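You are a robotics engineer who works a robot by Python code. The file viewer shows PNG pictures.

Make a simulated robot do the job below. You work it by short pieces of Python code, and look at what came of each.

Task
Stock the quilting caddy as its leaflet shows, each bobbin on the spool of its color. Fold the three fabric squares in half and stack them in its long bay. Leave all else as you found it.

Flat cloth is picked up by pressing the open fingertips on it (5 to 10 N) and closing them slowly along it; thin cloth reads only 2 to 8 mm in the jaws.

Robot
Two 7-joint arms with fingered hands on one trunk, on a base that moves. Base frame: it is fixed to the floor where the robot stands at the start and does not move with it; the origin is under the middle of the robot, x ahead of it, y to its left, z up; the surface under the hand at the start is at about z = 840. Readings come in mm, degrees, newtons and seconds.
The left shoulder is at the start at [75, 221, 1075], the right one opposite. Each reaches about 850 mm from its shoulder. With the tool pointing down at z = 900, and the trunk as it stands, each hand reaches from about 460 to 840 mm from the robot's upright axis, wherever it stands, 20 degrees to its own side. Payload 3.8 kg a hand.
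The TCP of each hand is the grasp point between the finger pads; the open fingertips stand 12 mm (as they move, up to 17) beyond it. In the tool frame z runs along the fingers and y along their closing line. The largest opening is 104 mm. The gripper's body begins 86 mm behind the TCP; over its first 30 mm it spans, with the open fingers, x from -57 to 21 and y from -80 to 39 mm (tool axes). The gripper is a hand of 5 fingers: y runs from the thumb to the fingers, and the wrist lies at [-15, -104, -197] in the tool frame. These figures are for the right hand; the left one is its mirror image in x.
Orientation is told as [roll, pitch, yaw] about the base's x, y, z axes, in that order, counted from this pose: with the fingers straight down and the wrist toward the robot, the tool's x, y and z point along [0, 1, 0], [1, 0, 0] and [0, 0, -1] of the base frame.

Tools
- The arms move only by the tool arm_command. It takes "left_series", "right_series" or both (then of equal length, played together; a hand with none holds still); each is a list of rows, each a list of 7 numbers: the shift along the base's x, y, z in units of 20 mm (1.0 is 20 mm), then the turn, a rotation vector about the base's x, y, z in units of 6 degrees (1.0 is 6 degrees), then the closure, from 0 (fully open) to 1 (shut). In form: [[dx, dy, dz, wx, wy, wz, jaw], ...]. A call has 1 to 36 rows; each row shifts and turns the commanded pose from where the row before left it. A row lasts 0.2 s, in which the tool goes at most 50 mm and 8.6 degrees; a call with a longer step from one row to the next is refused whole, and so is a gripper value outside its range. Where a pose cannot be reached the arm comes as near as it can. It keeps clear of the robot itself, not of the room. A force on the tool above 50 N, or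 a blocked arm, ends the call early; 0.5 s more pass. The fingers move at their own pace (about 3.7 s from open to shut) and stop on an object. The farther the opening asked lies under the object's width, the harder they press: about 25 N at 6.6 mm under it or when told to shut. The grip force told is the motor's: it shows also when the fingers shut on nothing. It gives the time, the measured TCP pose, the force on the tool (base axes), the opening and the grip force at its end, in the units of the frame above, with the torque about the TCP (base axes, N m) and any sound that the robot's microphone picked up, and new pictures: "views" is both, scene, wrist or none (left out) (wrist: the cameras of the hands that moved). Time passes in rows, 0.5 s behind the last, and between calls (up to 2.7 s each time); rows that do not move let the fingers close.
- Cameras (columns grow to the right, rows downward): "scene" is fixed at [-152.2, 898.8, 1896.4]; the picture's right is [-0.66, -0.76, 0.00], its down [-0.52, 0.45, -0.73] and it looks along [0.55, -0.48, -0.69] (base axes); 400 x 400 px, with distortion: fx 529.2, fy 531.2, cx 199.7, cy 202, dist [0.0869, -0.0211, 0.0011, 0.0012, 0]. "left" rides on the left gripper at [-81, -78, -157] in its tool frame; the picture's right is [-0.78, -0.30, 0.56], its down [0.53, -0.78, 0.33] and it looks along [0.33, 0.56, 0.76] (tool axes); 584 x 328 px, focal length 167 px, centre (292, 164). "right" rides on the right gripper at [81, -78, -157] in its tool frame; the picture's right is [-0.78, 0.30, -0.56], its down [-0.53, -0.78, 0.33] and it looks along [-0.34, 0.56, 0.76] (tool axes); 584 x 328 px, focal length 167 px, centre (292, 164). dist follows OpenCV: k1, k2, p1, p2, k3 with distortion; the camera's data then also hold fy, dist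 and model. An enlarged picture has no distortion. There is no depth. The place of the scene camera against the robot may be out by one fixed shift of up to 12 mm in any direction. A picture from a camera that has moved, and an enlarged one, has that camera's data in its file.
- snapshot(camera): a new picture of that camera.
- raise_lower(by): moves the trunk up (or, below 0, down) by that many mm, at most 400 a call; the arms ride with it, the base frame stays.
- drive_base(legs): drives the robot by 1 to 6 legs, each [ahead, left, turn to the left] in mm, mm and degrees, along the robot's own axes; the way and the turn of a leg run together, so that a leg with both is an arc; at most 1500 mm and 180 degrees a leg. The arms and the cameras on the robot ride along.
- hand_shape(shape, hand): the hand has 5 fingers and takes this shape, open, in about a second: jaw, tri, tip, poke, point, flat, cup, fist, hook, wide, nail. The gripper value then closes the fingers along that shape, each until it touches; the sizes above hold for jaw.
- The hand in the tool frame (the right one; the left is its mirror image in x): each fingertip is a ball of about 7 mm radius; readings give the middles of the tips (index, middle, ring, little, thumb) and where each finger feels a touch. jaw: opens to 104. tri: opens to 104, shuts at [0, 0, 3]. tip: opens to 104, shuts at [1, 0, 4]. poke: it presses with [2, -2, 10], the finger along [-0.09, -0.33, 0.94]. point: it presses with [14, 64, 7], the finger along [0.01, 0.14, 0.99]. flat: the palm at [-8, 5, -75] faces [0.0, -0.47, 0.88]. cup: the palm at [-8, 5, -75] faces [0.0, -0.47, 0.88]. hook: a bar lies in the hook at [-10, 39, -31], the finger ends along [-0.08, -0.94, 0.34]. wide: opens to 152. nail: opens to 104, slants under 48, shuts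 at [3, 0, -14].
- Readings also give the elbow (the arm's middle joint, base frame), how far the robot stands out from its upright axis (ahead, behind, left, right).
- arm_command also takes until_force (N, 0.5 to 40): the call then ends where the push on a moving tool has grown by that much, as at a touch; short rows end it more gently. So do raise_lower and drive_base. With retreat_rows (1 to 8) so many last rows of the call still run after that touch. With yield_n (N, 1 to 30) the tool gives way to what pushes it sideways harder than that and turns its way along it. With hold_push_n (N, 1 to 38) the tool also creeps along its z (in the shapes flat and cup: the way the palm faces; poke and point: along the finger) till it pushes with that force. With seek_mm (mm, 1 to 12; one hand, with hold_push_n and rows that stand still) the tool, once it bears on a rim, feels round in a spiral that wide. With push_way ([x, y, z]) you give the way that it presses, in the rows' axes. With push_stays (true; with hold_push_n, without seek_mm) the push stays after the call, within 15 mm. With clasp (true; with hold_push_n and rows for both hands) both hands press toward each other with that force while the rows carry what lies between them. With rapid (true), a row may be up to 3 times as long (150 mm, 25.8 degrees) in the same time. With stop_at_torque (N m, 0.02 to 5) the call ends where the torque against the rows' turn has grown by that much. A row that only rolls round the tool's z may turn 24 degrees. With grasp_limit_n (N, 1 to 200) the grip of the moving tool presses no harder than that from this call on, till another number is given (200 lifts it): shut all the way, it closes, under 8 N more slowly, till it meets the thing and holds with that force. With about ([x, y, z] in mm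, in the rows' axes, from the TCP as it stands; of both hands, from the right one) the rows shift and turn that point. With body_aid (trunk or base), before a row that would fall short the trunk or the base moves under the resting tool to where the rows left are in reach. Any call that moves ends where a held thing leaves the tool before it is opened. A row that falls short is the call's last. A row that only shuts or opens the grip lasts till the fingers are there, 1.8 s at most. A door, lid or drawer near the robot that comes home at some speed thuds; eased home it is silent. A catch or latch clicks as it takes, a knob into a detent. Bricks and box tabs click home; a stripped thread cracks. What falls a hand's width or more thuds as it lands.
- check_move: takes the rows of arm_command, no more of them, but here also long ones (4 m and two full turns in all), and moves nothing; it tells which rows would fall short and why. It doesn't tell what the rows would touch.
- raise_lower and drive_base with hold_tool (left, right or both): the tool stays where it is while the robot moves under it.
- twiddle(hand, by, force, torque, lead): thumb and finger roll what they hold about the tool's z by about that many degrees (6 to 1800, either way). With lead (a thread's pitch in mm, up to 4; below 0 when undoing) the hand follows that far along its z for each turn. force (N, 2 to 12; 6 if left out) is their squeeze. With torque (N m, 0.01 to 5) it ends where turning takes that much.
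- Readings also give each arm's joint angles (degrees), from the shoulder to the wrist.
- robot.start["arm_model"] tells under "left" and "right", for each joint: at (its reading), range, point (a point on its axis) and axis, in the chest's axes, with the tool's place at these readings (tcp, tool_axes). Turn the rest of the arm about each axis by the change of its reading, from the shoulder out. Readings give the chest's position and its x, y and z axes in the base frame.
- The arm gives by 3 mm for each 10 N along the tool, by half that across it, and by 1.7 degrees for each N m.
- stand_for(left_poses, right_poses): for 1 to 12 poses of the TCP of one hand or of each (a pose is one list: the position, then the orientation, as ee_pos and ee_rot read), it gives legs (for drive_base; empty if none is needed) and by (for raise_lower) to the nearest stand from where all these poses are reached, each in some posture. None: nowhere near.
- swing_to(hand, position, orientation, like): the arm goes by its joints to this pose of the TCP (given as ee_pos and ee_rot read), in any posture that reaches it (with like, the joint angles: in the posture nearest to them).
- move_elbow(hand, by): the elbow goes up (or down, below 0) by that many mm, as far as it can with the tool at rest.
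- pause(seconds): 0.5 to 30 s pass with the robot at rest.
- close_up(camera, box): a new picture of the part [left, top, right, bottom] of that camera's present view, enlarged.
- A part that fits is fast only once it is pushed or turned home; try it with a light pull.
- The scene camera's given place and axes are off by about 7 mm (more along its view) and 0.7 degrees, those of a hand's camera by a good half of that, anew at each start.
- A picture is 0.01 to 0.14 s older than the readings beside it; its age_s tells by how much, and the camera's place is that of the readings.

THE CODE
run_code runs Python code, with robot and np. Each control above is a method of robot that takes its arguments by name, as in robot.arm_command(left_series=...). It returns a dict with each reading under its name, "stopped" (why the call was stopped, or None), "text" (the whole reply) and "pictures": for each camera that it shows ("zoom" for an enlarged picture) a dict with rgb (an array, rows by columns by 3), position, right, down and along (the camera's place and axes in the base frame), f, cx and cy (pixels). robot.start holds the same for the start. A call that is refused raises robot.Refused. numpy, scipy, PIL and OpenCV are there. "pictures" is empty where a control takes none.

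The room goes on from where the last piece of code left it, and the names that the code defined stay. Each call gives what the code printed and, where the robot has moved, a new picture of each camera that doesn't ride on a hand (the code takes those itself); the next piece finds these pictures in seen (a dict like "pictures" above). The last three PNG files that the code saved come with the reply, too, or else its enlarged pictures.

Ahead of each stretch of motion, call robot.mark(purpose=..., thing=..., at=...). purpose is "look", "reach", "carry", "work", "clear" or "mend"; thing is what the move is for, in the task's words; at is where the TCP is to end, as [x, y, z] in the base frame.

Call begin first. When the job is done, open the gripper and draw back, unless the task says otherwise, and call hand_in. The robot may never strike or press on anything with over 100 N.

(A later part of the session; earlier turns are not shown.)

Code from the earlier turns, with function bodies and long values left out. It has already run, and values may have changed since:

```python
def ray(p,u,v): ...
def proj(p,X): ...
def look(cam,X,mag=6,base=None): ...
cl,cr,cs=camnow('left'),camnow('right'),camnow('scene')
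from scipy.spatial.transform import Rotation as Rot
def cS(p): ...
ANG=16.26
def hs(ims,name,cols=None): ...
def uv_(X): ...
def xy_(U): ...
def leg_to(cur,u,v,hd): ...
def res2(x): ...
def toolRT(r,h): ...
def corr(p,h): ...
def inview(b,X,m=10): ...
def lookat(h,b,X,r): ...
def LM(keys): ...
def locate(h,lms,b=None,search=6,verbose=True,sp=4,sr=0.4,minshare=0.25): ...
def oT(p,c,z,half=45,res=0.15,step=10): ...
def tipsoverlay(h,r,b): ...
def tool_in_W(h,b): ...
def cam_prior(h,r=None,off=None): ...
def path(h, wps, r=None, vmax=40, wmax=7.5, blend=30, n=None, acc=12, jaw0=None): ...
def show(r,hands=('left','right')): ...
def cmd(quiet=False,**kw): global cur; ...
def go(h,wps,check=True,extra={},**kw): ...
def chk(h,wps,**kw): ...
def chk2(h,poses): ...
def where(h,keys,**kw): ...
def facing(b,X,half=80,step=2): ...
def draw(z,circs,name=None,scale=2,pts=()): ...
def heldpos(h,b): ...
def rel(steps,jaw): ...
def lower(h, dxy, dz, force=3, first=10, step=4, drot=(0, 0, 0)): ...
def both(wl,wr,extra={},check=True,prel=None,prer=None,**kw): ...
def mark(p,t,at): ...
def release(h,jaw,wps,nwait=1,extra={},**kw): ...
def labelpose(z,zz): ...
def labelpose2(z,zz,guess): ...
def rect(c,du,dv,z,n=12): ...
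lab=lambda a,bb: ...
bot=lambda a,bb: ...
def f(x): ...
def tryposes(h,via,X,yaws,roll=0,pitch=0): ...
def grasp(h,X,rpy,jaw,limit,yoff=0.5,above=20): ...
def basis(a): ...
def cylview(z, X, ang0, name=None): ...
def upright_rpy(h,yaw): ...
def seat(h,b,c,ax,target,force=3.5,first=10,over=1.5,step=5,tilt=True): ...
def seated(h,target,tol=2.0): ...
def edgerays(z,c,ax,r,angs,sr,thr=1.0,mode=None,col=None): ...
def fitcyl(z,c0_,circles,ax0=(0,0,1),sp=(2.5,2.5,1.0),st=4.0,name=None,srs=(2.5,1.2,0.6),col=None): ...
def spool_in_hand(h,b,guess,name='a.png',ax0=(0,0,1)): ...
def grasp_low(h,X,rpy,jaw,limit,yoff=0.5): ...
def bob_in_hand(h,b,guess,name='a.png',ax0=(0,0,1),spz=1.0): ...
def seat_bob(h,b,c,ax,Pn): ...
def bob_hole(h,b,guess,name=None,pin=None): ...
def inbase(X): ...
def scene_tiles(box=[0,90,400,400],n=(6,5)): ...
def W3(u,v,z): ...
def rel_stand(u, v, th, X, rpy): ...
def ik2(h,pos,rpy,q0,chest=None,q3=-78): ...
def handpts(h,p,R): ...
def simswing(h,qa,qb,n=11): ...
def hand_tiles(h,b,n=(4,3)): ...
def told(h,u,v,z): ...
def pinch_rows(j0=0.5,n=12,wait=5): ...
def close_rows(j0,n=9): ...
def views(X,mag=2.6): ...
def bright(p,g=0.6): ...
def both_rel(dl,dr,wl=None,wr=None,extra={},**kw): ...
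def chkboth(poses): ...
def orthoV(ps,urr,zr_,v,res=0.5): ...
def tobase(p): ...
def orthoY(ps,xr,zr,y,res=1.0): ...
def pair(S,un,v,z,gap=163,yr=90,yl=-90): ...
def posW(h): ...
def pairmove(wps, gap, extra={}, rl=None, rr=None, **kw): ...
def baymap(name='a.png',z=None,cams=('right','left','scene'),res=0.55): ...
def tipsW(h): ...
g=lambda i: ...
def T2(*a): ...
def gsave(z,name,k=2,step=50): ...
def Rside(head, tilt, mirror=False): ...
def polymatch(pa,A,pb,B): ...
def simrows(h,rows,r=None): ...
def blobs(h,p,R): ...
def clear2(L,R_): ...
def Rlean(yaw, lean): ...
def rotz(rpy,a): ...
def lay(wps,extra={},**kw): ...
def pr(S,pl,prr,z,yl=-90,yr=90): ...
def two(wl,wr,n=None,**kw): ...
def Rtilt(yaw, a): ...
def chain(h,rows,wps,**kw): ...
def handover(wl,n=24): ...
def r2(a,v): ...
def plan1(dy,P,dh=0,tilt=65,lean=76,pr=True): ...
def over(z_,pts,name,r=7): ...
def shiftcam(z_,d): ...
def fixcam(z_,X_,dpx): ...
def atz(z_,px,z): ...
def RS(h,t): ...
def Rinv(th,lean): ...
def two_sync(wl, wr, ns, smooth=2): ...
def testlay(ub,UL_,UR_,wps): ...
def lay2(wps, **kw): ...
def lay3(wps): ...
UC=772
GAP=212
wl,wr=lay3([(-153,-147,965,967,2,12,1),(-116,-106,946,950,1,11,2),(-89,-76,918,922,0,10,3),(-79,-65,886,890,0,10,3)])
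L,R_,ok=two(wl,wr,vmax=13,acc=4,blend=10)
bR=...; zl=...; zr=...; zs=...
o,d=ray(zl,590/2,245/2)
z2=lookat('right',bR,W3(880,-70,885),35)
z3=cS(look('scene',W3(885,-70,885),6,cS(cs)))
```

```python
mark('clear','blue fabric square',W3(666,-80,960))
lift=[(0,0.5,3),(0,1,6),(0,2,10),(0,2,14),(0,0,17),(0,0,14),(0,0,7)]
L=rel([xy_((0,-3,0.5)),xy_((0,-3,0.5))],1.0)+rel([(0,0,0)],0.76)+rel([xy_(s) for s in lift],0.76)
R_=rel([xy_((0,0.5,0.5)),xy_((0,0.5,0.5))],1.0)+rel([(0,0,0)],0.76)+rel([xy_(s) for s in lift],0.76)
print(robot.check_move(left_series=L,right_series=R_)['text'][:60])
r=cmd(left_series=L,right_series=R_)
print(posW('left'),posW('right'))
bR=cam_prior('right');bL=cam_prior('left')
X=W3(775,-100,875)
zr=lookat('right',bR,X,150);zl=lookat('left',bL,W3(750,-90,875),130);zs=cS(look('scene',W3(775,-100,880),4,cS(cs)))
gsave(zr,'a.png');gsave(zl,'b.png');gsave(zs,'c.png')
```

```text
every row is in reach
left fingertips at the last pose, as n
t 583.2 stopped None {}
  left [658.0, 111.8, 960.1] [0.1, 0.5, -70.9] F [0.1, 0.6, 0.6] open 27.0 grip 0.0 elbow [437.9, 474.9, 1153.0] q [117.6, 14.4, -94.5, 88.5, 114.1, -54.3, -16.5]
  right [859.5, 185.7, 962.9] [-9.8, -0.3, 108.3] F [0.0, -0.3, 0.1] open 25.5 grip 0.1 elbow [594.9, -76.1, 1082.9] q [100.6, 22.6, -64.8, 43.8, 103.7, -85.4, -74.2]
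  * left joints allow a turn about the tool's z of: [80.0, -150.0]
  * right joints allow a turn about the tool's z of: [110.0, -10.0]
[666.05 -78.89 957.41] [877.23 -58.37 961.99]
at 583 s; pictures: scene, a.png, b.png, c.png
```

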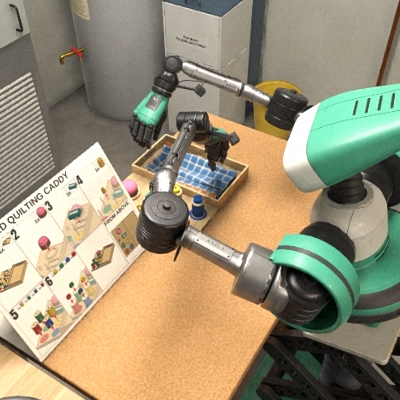

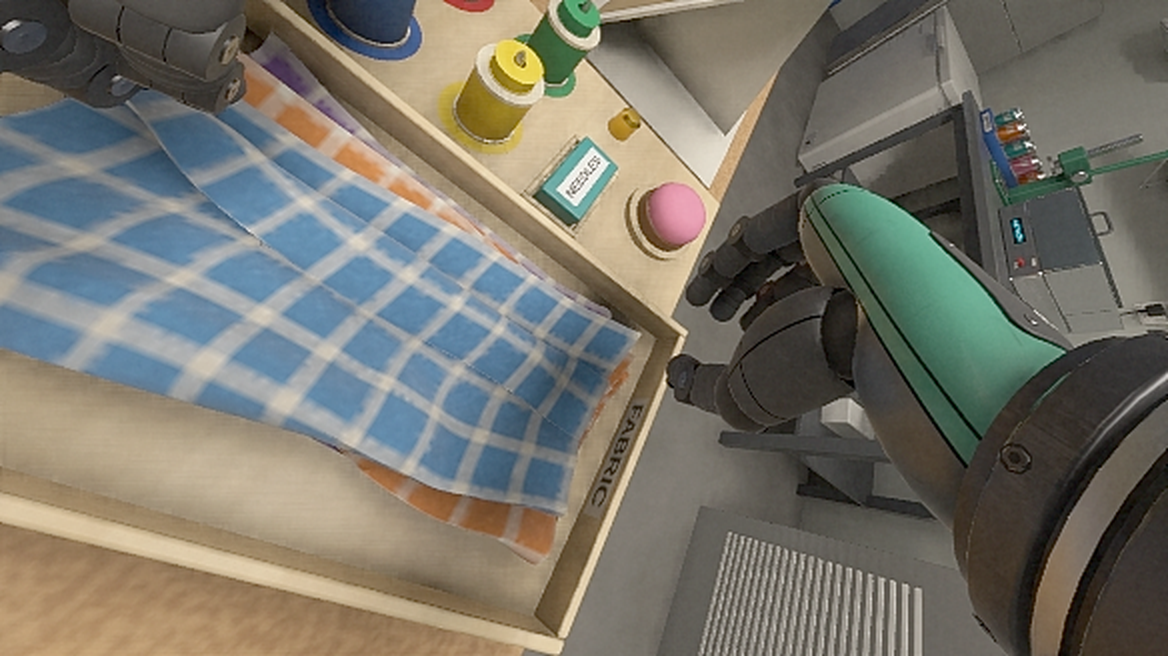

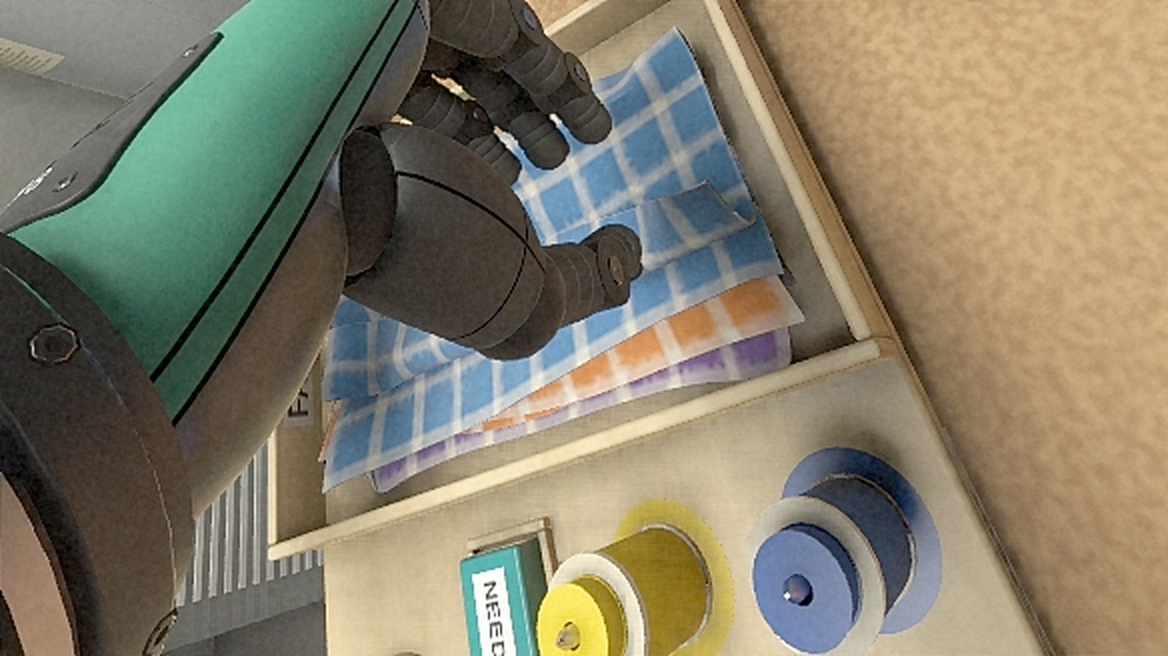

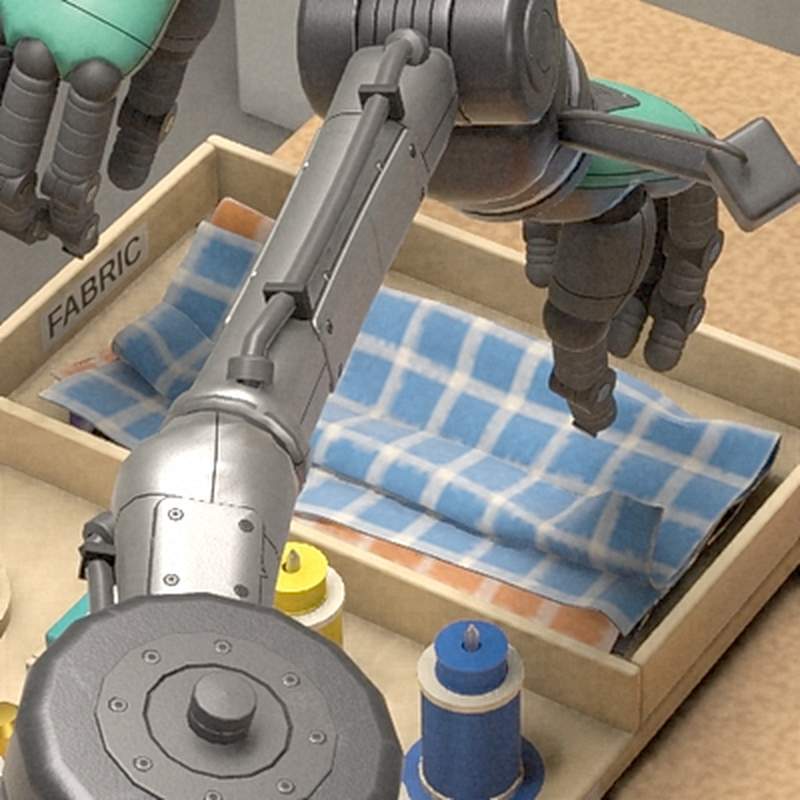

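```python
zr=lookat('right',bR,W3(745,-95,875),100);zl=lookat('left',bL,W3(690,-85,875),60);zs=cS(look('scene',W3(700,-95,875),6,cS(cs)))
zr_f=lookat('right',bR,W3(850,-90,875),60);zs_f=cS(look('scene',W3(850,-90,875),6,cS(cs)));zl_f=lookat('left',bL,W3(850,-70,875),70)
gsave(zr,'a.png');gsave(zl,'b.png');gsave(zs,'c.png')
```

```text
at 583 s; pictures: a.png, b.png, c.png
```

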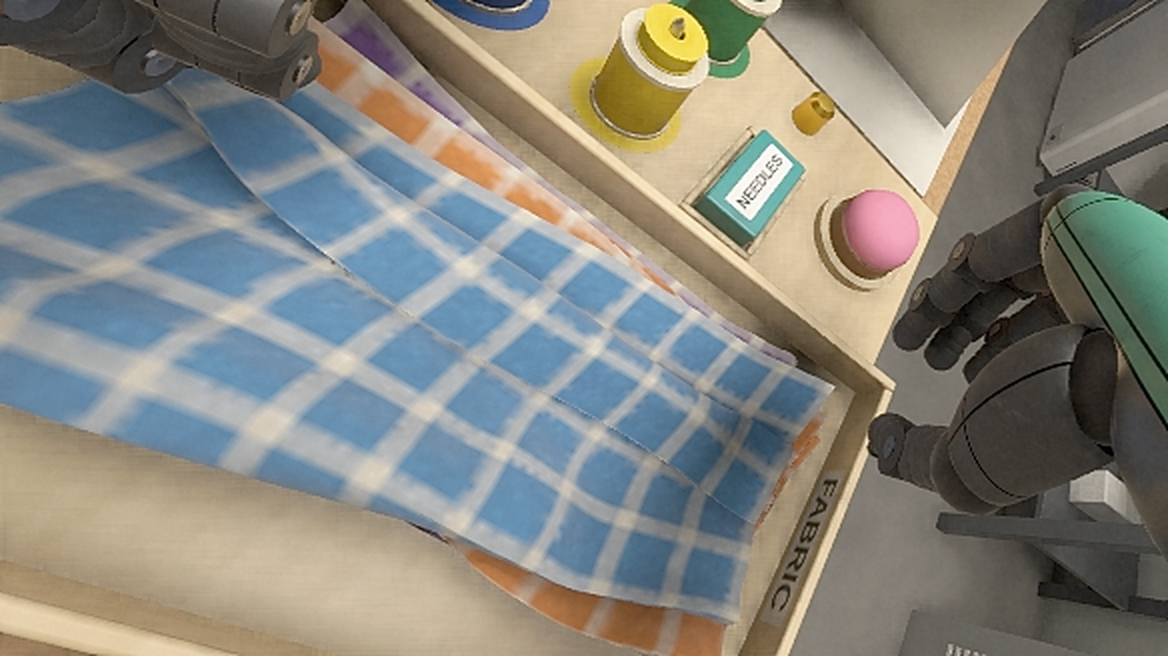

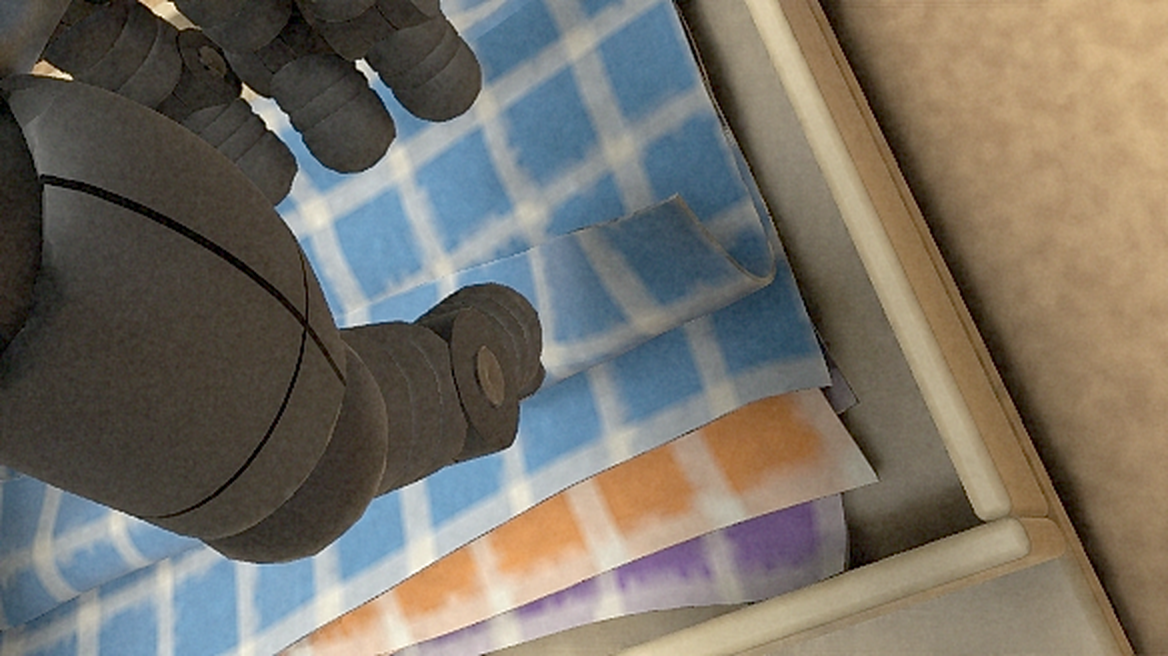

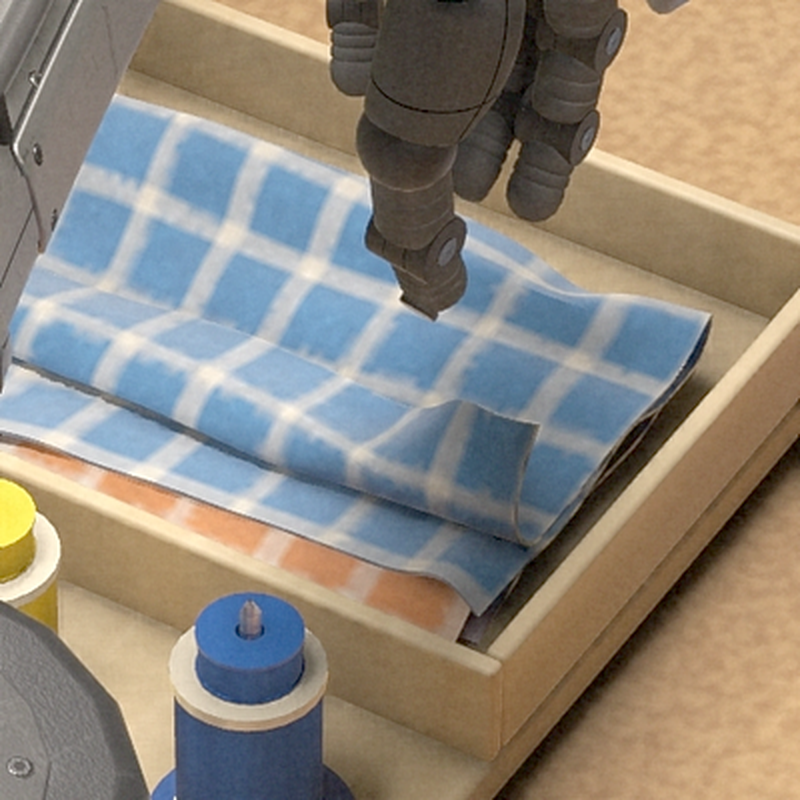

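```python
gsave(zr_f,'a.png');gsave(zl_f,'b.png');gsave(zs_f,'c.png')
```

```text
at 583 s; pictures: a.png, b.png, c.png
```

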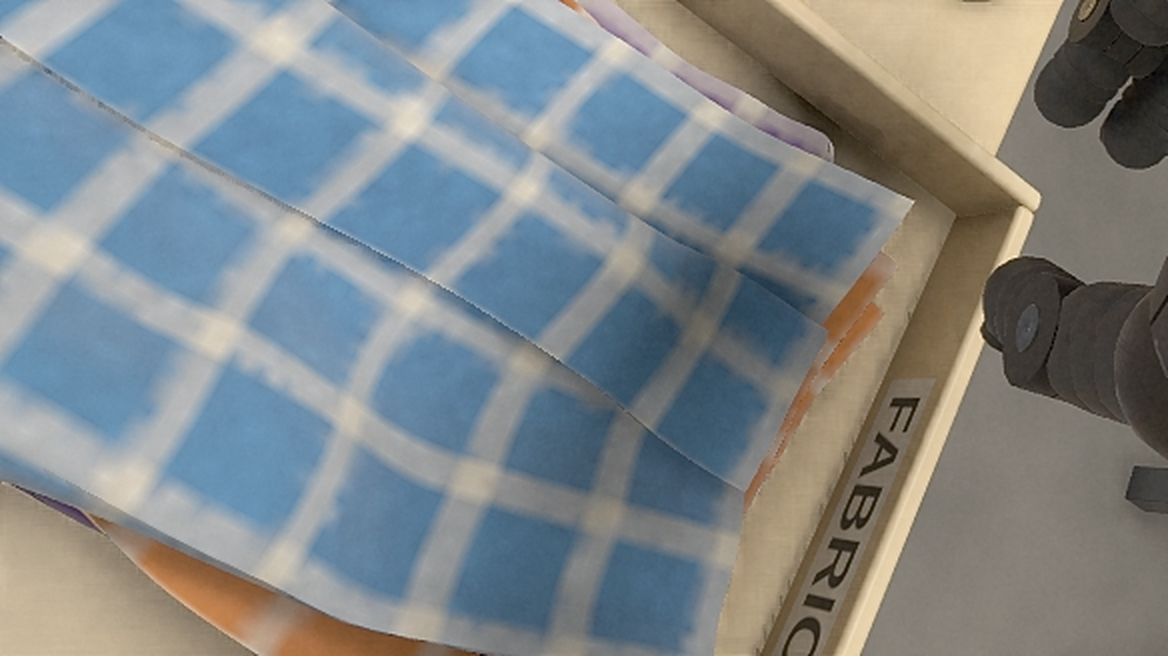

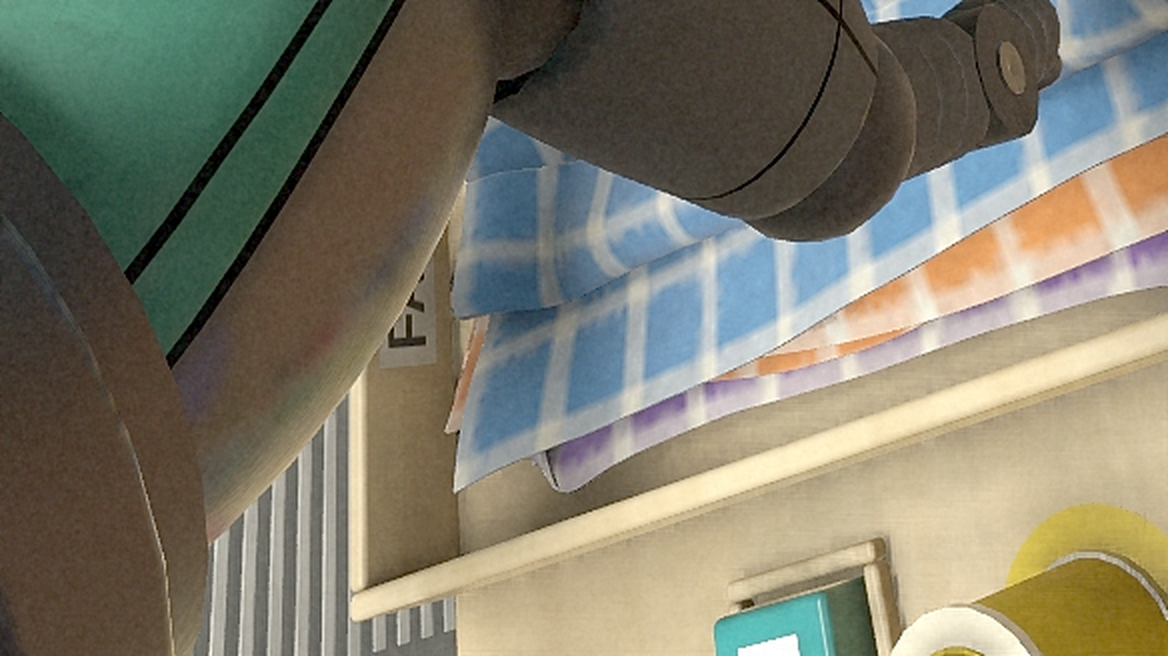

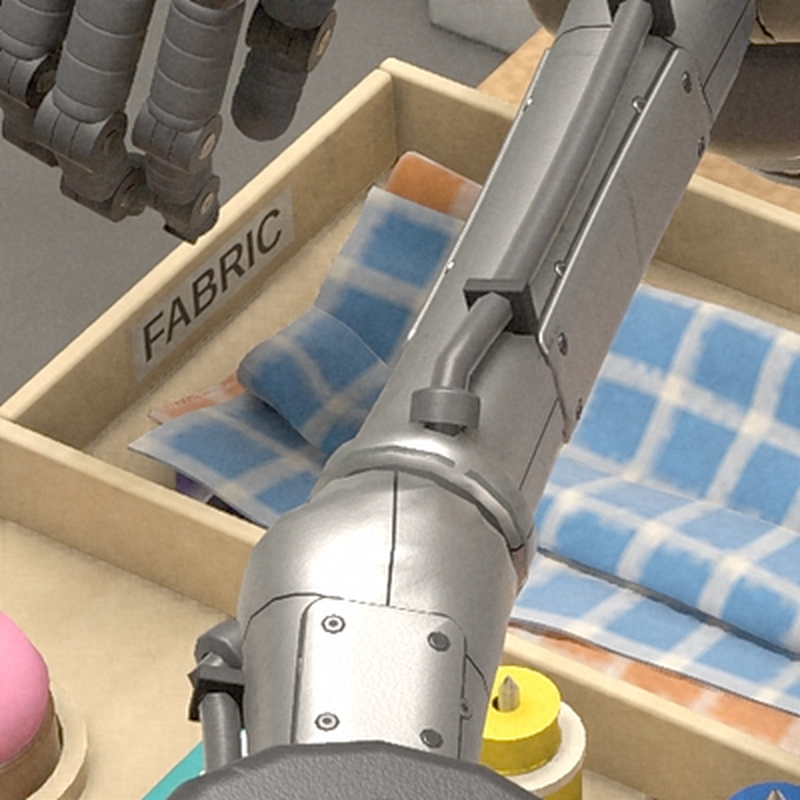

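```python
print('near corner');T2((zl,678,194),(zs,538,423))
print('edge s1');T2((zl,575,231),(zs,460,402))
print('edge');polymatch(zs,[(420,408),(350,380),(280,348),(190,315),(100,290)],zr,[(170,90),(215,148),(250,190),(330,260),(400,310),(480,362),(560,402),(660,458),(755,522)])
print('strip stripe x');T2((zl,650,325),(zs,440,490));T2((zr,340,160),(zs,355,460));T2((zr,395,213),(zs,290,414));T2((zr,467,266),(zs,205,378));T2((zr,535,312),(zs,125,345))
print('crease near');T2((zl,768,280),(zs,525,545))
print('far corner');T2((zr_f,745,490),(zs_f,314,308));T2((zr_f,745,490),(zl_f,467,183))
print('far crease');T2((zr_f,826,330),(zs_f,238,372));T2((zl_f,455,312),(zs_f,240,385))
print('far x');T2((zr_f,628,260),(zl_f,605,255));T2((zr_f,700,328),(zs_f,318,378))
print('top layer');T2((zl,622,150),(zs,578,362));T2((zl,530,215),(zs,470,405));T2((zr,110,266),(zs,312,272));T2((zr,232,312),(zs,230,238));T2((zr,345,365),(zs,148,208))
print('bottom corners');T2((zl,829,385),(zs,478,613));T2((zr_f,912,201),(zs_f,129,447))
```

```text
near corner
[653.48 -86.7  893.97] ([1.587190970696742, 1.5871909706968192],)
edge s1
[678.66 -92.7  884.21] ([1.436524892994858, 1.436524892994747],)
edge
(420, 408) [241. 179.] [692.8 -95.3 874.6] 0.0
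(350, 380) [317. 249.] [ 715.7 -100.3  869.3] 0.1
(280, 348) [389. 302.] [ 738.  -103.3  867.4] 0.1
(190, 315) [469. 355.] [ 765.2 -105.   864.6] 0.1
(100, 290) [541. 392.] [ 791.2 -103.8  862. ] 0.2
strip stripe x
[673.76 -73.56 873.31] ([0.40300760422698073, 0.40300760422704546],)
[699.41 -74.72 870.13] ([0.5644526351385446, 0.564452635138471],)
[720.47 -79.7  871.51] ([0.1157405148739032, 0.11574051487390137],)
[745.66 -81.4  870.3 ] ([0.22167642995741704, 0.2216764299575547],)
[770.59 -82.5  868.93] ([0.46837925818273274, 0.4683792581827618],)
crease near
[650.59 -74.08 866.37] ([0.07714222725533959, 0.07714222725528282],)
far corner
[ 891.01 -110.1   871.03] ([0.4950305735561351, 0.49503057355592966],)
[ 890.27 -111.26  871.17] ([1.610560774359124, 1.6105607743591528],)
far crease
[889.29 -74.71 875.3 ] ([0.40636553048725893, 0.4063655304874235],)
[892.32 -78.62 870.7 ] ([3.187123472226673, 3.1871234722266837],)
far x
[846.94 -80.42 862.38] ([0.4713630044153792, 0.47136300441522383],)
[868.41 -86.04 871.94] ([3.6289798671817204, 3.628979867181471],)
top layer
[650.53 -92.57 911.67] ([2.0666013353247976, 2.066601335324873],)
[ 686.76 -104.05  873.66] ([2.900323722390573, 2.9003237223908718],)
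[ 717.18 -118.22  897.16] ([18.26920169594316, 18.269201695943075],)
[ 738.47 -115.98  898.42] ([18.73872013997815, 18.73872013997811],)
[ 762.28 -115.89  895.21] ([18.52895061676272, 18.528950616762444],)
bottom corners
[650.3  -53.58 860.17] ([1.096147334726304, 1.0961473347261583],)
[895.35 -36.84 874.78] ([0.06505217999440877, 0.06505217999424082],)
at 583 s; pictures: none, as the robot has not moved
```

```python
import cv2
def warp(z_,ur,vr,z,res=1.0):
    U,V=np.meshgrid(np.arange(ur[0],ur[1],res),np.arange(vr[0],vr[1],res),indexing='ij')
    Rz=Rot.from_euler('z',ANG,degrees=True).as_matrix()
    P=np.stack([U,V,np.full_like(U,z)],-1).reshape(-1,3)@Rz.T
    uv=proj(z_,P).reshape(*U.shape,2).astype(np.float32)
    im=np.asarray(z_['rgb']).astype(np.float32)
    out=cv2.remap(im,uv[...,0]-0.5,uv[...,1]-0.5,cv2.INTER_LINEAR,borderValue=(0,0,0))
    return out
def sweep(a,b,ur,vr,zs_=np.arange(854,900,1.0),w=21):
    S=[]
    for z in zs_:
        A=warp(a,ur,vr,z);B=warp(b,ur,vr,z)
        fa=A[...,0]/(A.sum(-1)+1);fb=B[...,0]/(B.sum(-1)+1)
        bl=lambda x:cv2.blur(x,(w,w))
        ma,mb=bl(fa),bl(fb);S.append((bl(fa*fb)-ma*mb)/np.sqrt(np.maximum((bl(fa*fa)-ma**2)*(bl(fb*fb)-mb**2),1e-12)))
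    S=np.array(S);return zs_[S.argmax(0)],S.max(0)
def hmap(a,b,ur,vr,su=20,sv=10,thr=0.7):
    Z,C=sweep(a,b,(ur[0]-15,ur[1]+16),(vr[0]-15,vr[1]+16))
    print('   v '+' '.join('%4d'%v for v in range(vr[1],vr[0]-1,-sv)))
    for u in range(ur[1],ur[0]-1,-su):
        print('%4d '%u+' '.join(('%4d'%Z[u-ur[0]+15,v-vr[0]+15] if C[u-ur[0]+15,v-vr[0]+15]>thr else '   .') for v in range(vr[1],vr[0]-1,-sv)))
zrW=lookat('right',bR,W3(775,-100,875),150);zlW=lookat('left',bL,W3(750,-90,875),130);zsW=cS(look('scene',W3(775,-100,880),4,cS(cs)))
print('R-S');hmap(zrW,zsW,(650,890),(-150,-40))
print('L-S');hmap(zlW,zsW,(650,770),(-150,-40),su=10)
```

```text
R-S
   v  -40  -50  -60  -70  -80  -90 -100 -110 -120 -130 -140 -150
 890  873  871  868  868  876  875  874  874  876  876  883  883
 870  871  866  864  864  868    .  899  899  874    .  883    .
 850  869    .    .    .    .    .    .    .    .    .    .    .
 830    .    .    .    .    .    .    .    .    .    .    .    .
 810    .    .    .    .    .    .    .  861    .  874  883  881
 790    .    .    .    .    .    .    .  862    .  874  884  884
 770  863  863  862    .  870    .    .  864  872  874  885    .
 750  862  862  861    .  870  870    .  867  874  875  885    .
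 730  861  861  861    .    .  870    .    .  875    .    .    .
 710  861  860  860  890  872  870  868  869  875    .    .    .
 690  863  860  861  889    .    .  890    .  872    .    .    .
 670    .    .    .    .    .    .  887    .    .    .    .    .
 650    .    .    .    .    .    .    .    .    .    .    .    .
L-S
   v  -40  -50  -60  -70  -80  -90 -100 -110 -120 -130 -140 -150
 770    .  862    .    .    .    .    .    .    .    .    .    .
 760    .  861    .    .    .    .    .    .    .    .    .    .
 750  861  861    .    .    .    .    .    .    .    .    .    .
 740  861  861  859    .    .    .    .  863  860    .    .    .
 730  861  860  859    .    .    .    .  864  874    .  880  877
 720  861  860  860    .    .    .    .  867  874    .    .    .
 710  862  860  860    .    .    .    .  867  871    .    .    .
 700  863  859  860    .    .    .    .  868  875    .    .    .
 690  863  859  860    .    .    .    .    .  876  871  871  870
 680  863  860  860    .    .    .    .    .  868  871  871  877
 670  862  862  862  864  874    .    .    .  877  872  889  879
 660  865  863  863    .    .    .    .  867  870  870  870  879
 650    .    .  863  867  864  864  868  867  871  870  869  874
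at 583 s; pictures: 2080_zoom.png, 2081_zoom.png, 2082_zoom.png
```

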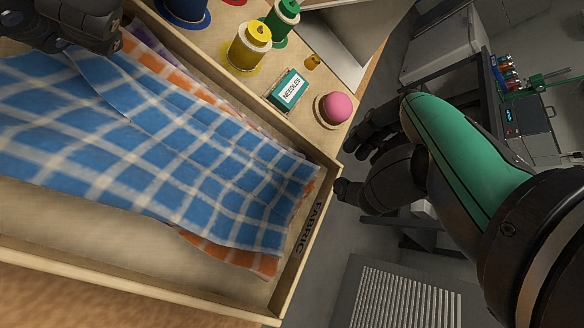

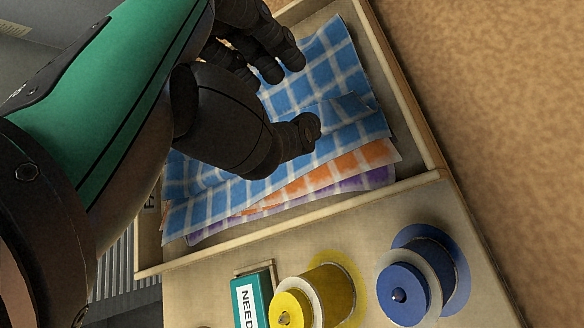

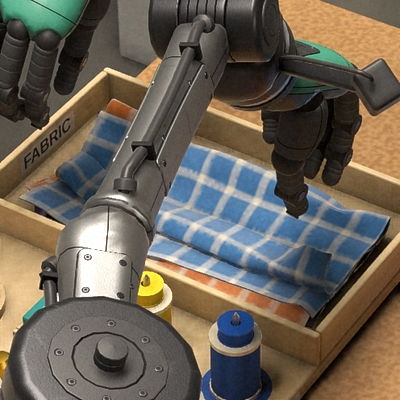

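```python
YLs=Rlean(-90,0)
mark('mend','blue fabric square',W3(684,-57,880))
r=go('left',[(told('left',666,-120,925),YLs,0.93),(told('left',666,-119,887),YLs,0.93),(told('left',671,-96,883),YLs,0.93),(told('left',684,-57,880),YLs,0.93)],vmax=11,acc=4,blend=5)
print(tipsW('left'))
bR=cam_prior('right');bL=cam_prior('left')
zr=lookat('right',bR,W3(765,-85,875),125);zl=lookat('left',bL,W3(700,-70,875),80);zs=cS(look('scene',W3(775,-100,880),4,cS(cs)))
gsave(zr,'a.png');gsave(zl,'b.png');gsave(zs,'c.png')
```

```text
t 586.8 stopped None {}
  left [668.8, 137.7, 883.0] [-0.3, -0.2, -73.6] F [0.1, 0.5, 0.7] open 8.1 grip 0.1 elbow [439.0, 490.0, 1109.0] q [109.2, 17.2, -97.9, 88.0, 112.0, -49.8, -25.7]
  * left joints allow a turn about the tool's z of: [80.0, -170.0]
[[677.47 -67.98 876.38]
 [695.07 -68.04 876.29]
 [711.6  -69.09 880.31]
 [726.57 -71.81 892.54]
 [683.73 -46.76 877.47]]
at 587 s; pictures: scene, a.png, b.png, c.png
```

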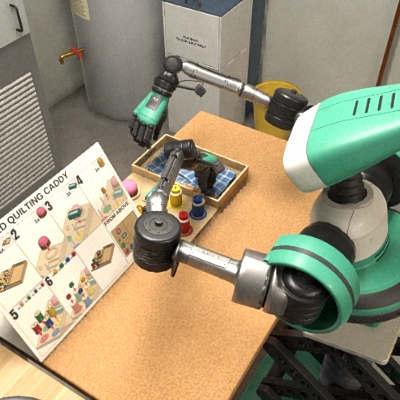

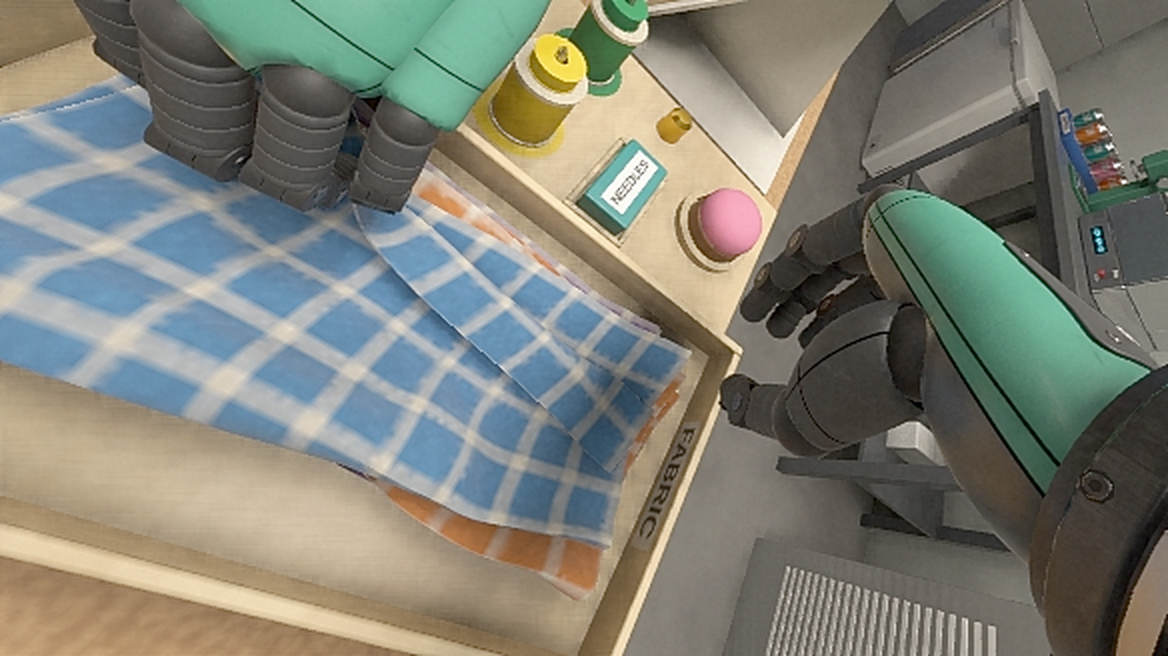

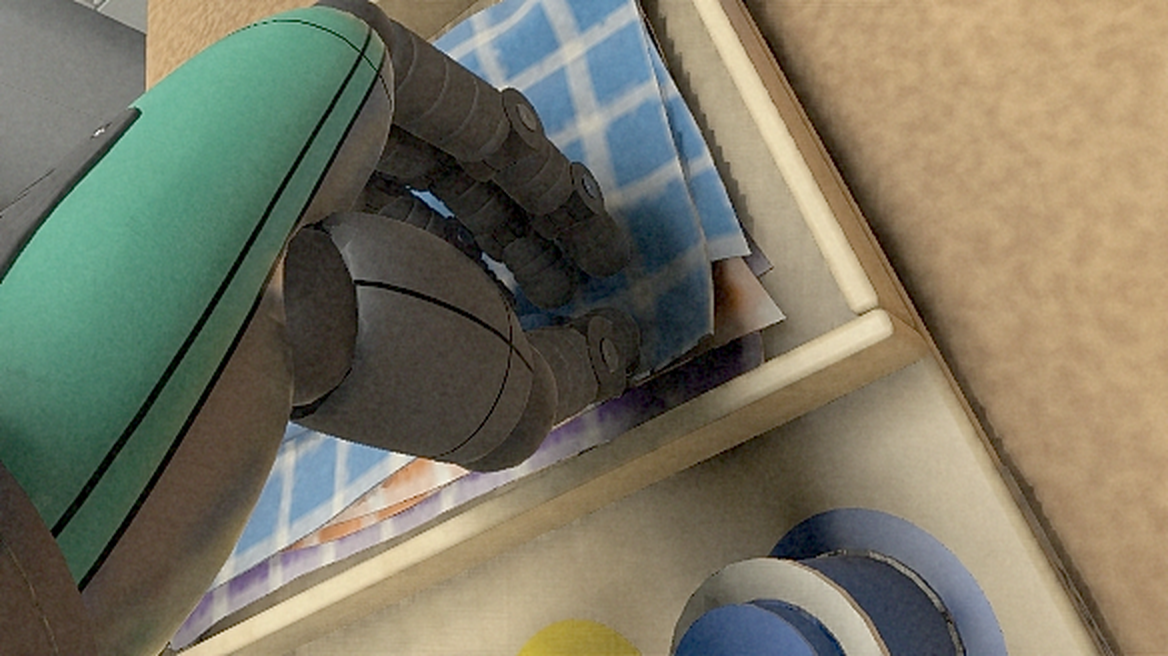

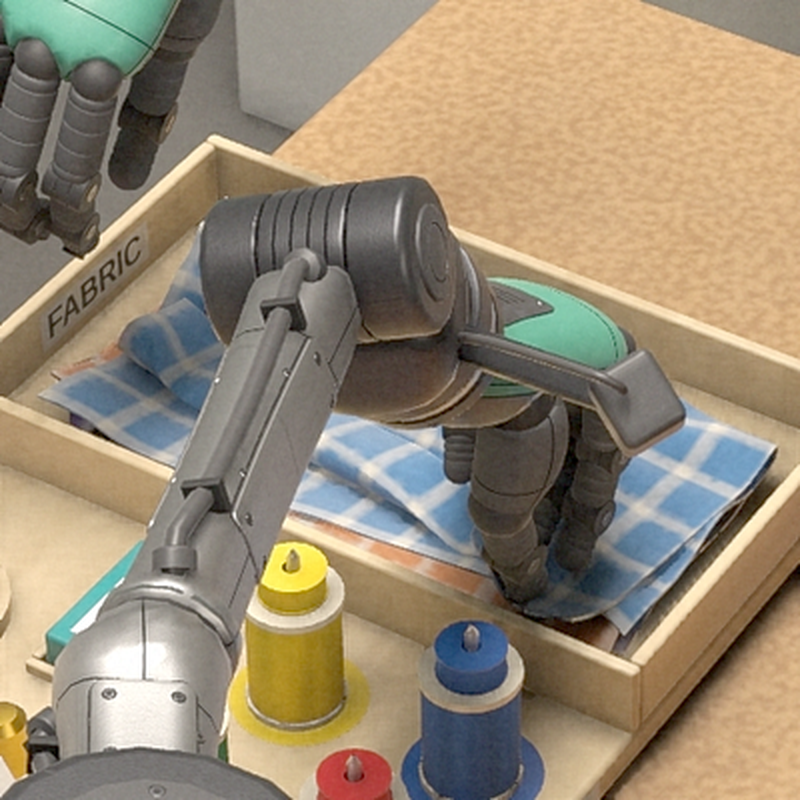

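```python
zr=lookat('right',bR,W3(755,-70,875),60);zs=cS(look('scene',W3(750,-70,875),6,cS(cs)))
gsave(zr,'a.png');gsave(zs,'b.png')
print(T2((zl,714,333),(cS(look('scene',W3(775,-100,880),4,cS(cs))),600,622)))
```

```text
[655.2  -36.29 879.4 ] ([3.317272470658025, 3.3172724706578083],)
None
at 587 s; pictures: a.png, b.png
```

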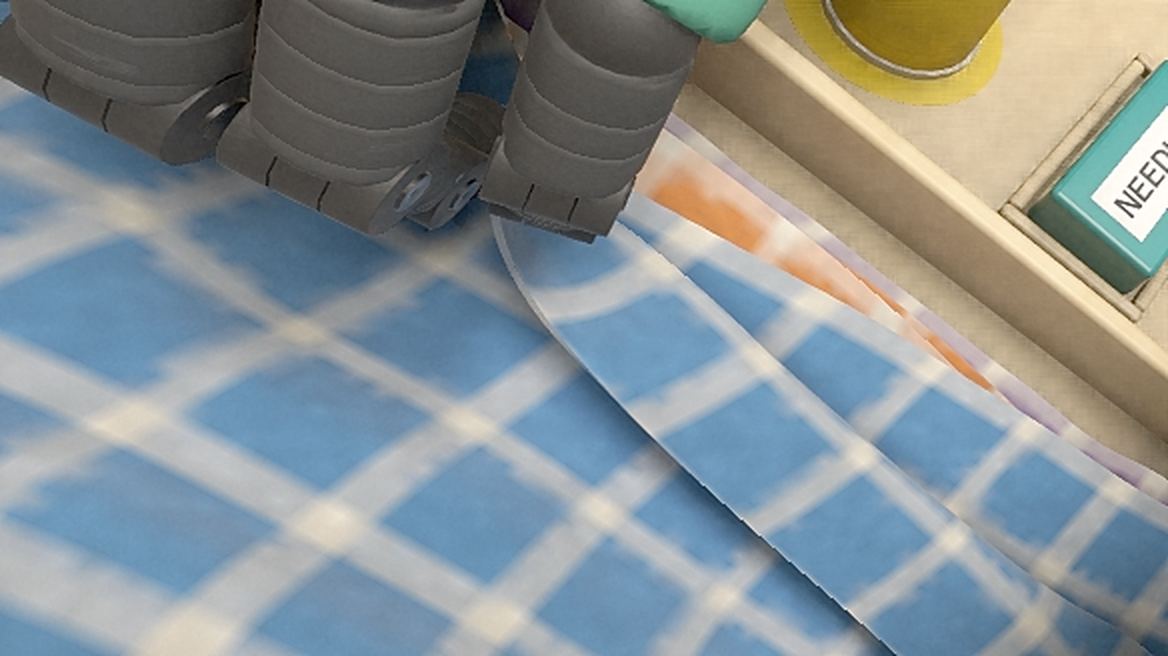

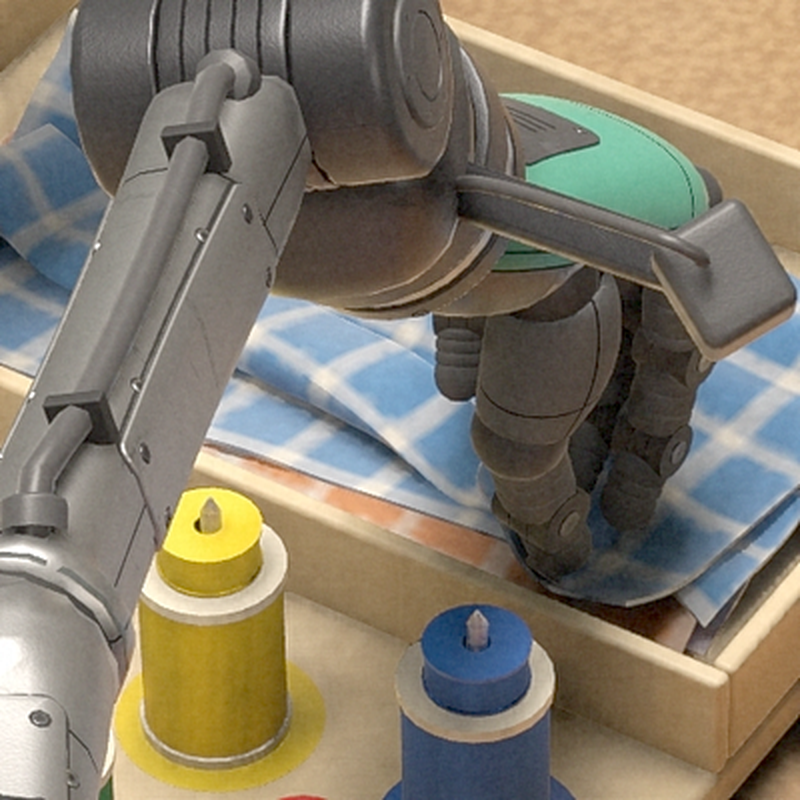

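```python
YT=Rtilt(-90,12)
wl=[(told('left',682,-54,905),YLs,0.9),(told('left',700,-75,925),Rtilt(-90,6),0.8),(told('left',722,-92,918),YT,0.76)]
wr=[(told('right',880,-75,985),Rlean(90,8),0.76),(told('right',885,-120,1010),Rlean(90,8),0.76)]
L,R_,ok=two(wl,wr,vmax=12,acc=4,blend=10)
print(clear2(L,R_))
if ok and min(x[0] for x in clear2(L,R_))>15:
    mark('mend','blue fabric square',W3(722,-92,918))
    r=cmd(left_series=L,right_series=R_)
    print(tipsW('left'))
    bR=cam_prior('right');bL=cam_prior('left')
    zr=lookat('right',bR,W3(765,-85,875),125);zl=lookat('left',bL,W3(710,-70,875),80);zs=cS(look('scene',W3(740,-80,880),5,cS(cs)))
    gsave(zr,'a.png');gsave(zl,'b.png');gsave(zs,'c.png')
```

```text
11 clear 83 gap 192 213 every row is in reach
[(106, 212), (106, 212), (108, 213), (110, 213), (111, 212), (107, 209), (102, 204), (96, 199), (90, 196), (86, 194), (83, 192), (83, 192)]
t 589.5 stopped None {}
  left [715.3, 115.4, 920.6] [0.0, 12.1, -73.9] F [0.3, 0.4, 0.4] open 25.5 grip 0.1 elbow [465.0, 395.0, 1135.0] q [114.2, -2.2, -97.2, 61.0, 115.9, -67.1, -30.2]
  right [884.7, 128.8, 1011.0] [-8.2, -0.2, 106.5] F [0.3, -0.2, 0.0] open 25.5 grip 0.2 elbow [589.9, -48.0, 1129.1] q [109.7, 16.8, -63.5, 20.7, 102.4, -95.5, -84.1]
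  * left joints allow a turn about the tool's z of: [30.0, -90.0]
  * right joints allow a turn about the tool's z of: [120.0, 0.0]
[[ 715.62 -109.27  910.82]
 [ 733.01 -110.56  909.43]
 [ 749.81 -111.21  913.7 ]
 [ 764.9  -114.41  925.09]
 [ 721.92  -71.51  917.79]]
at 589 s; pictures: scene, a.png, b.png, c.png
```

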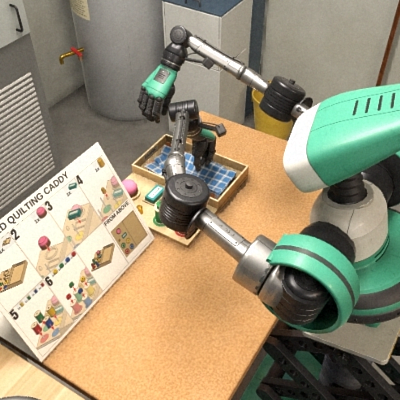

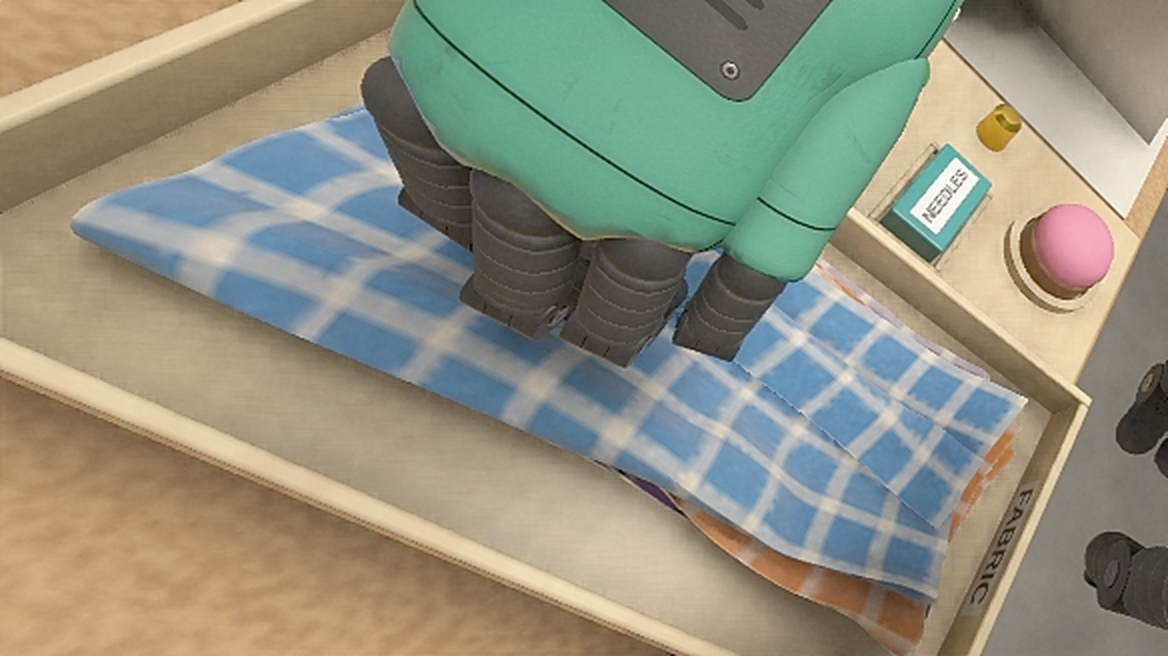

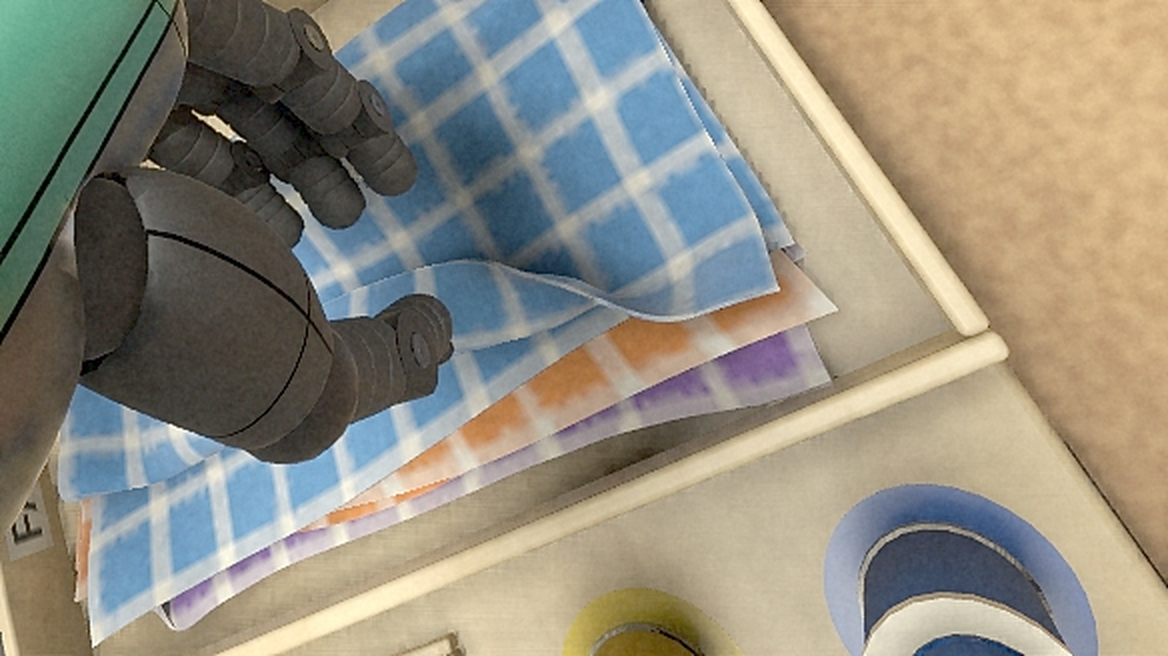

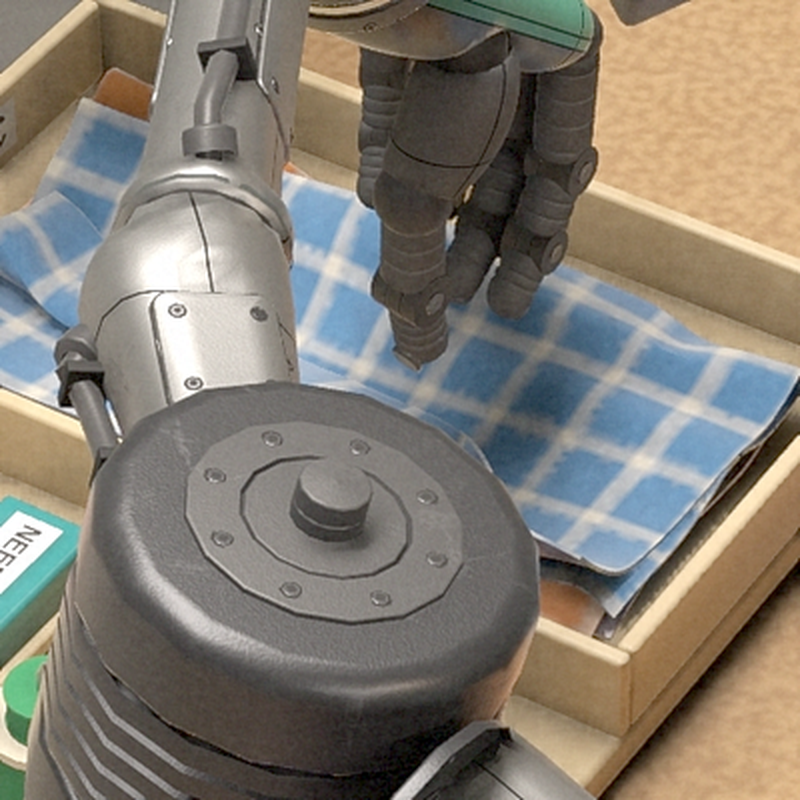

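```python
print('corner');T2((zl,779,290),(zs,614,573))
polymatch(zl,[(660,318),(600,295),(550,277),(500,263),(440,263),(380,280)],zs,[(614,573),(570,555),(535,535),(505,495),(485,455),(455,425),(420,408),(370,385),(310,360),(250,335)])
print([atz(zl,p,z) for p,z in(((440,263),876),((380,280),869),((330,300),866))])
print('R edge',[atz(zr,p,z) for p,z in(((740,363),865),((800,415),864),((870,475),866),((935,528),871))])
print('crease',[atz(zl,p,866) for p in((600,308),(530,332),(460,350))])
```

```text
corner
[652.07 -48.4  880.1 ] ([3.766593792978166, 3.7665937929781874],)
(660, 318) [520. 515.] [681.2 -52.5 884.4] 0.1
(600, 295) [504. 493.] [692.9 -63.4 878.8] 0.1
(550, 277) [492. 469.] [703.  -73.2 875.9] 0.0
(500, 263) [475. 445.] [714.8 -83.1 872.1] 0.1
(440, 263) [438. 417.] [732.8 -91.8 868.2] 0.1
(380, 280) [385. 392.] [754.7 -97.1 864. ] 0.0
[array([729.4, -90.4, 876. ]), array([752.1, -96.1, 869. ]), array([772.2, -99.1, 866. ])]
R edge [array([782.5, -98.5, 865. ]), array([ 812.3, -103.2,  864. ]), array([ 849.5, -110. ,  866. ]), array([ 885. , -116.8,  871. ])]
crease [array([697.7, -61.3, 866. ]), array([718.2, -63.9, 866. ]), array([739.4, -68.2, 866. ])]
at 589 s; pictures: none, as the robot has not moved
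```

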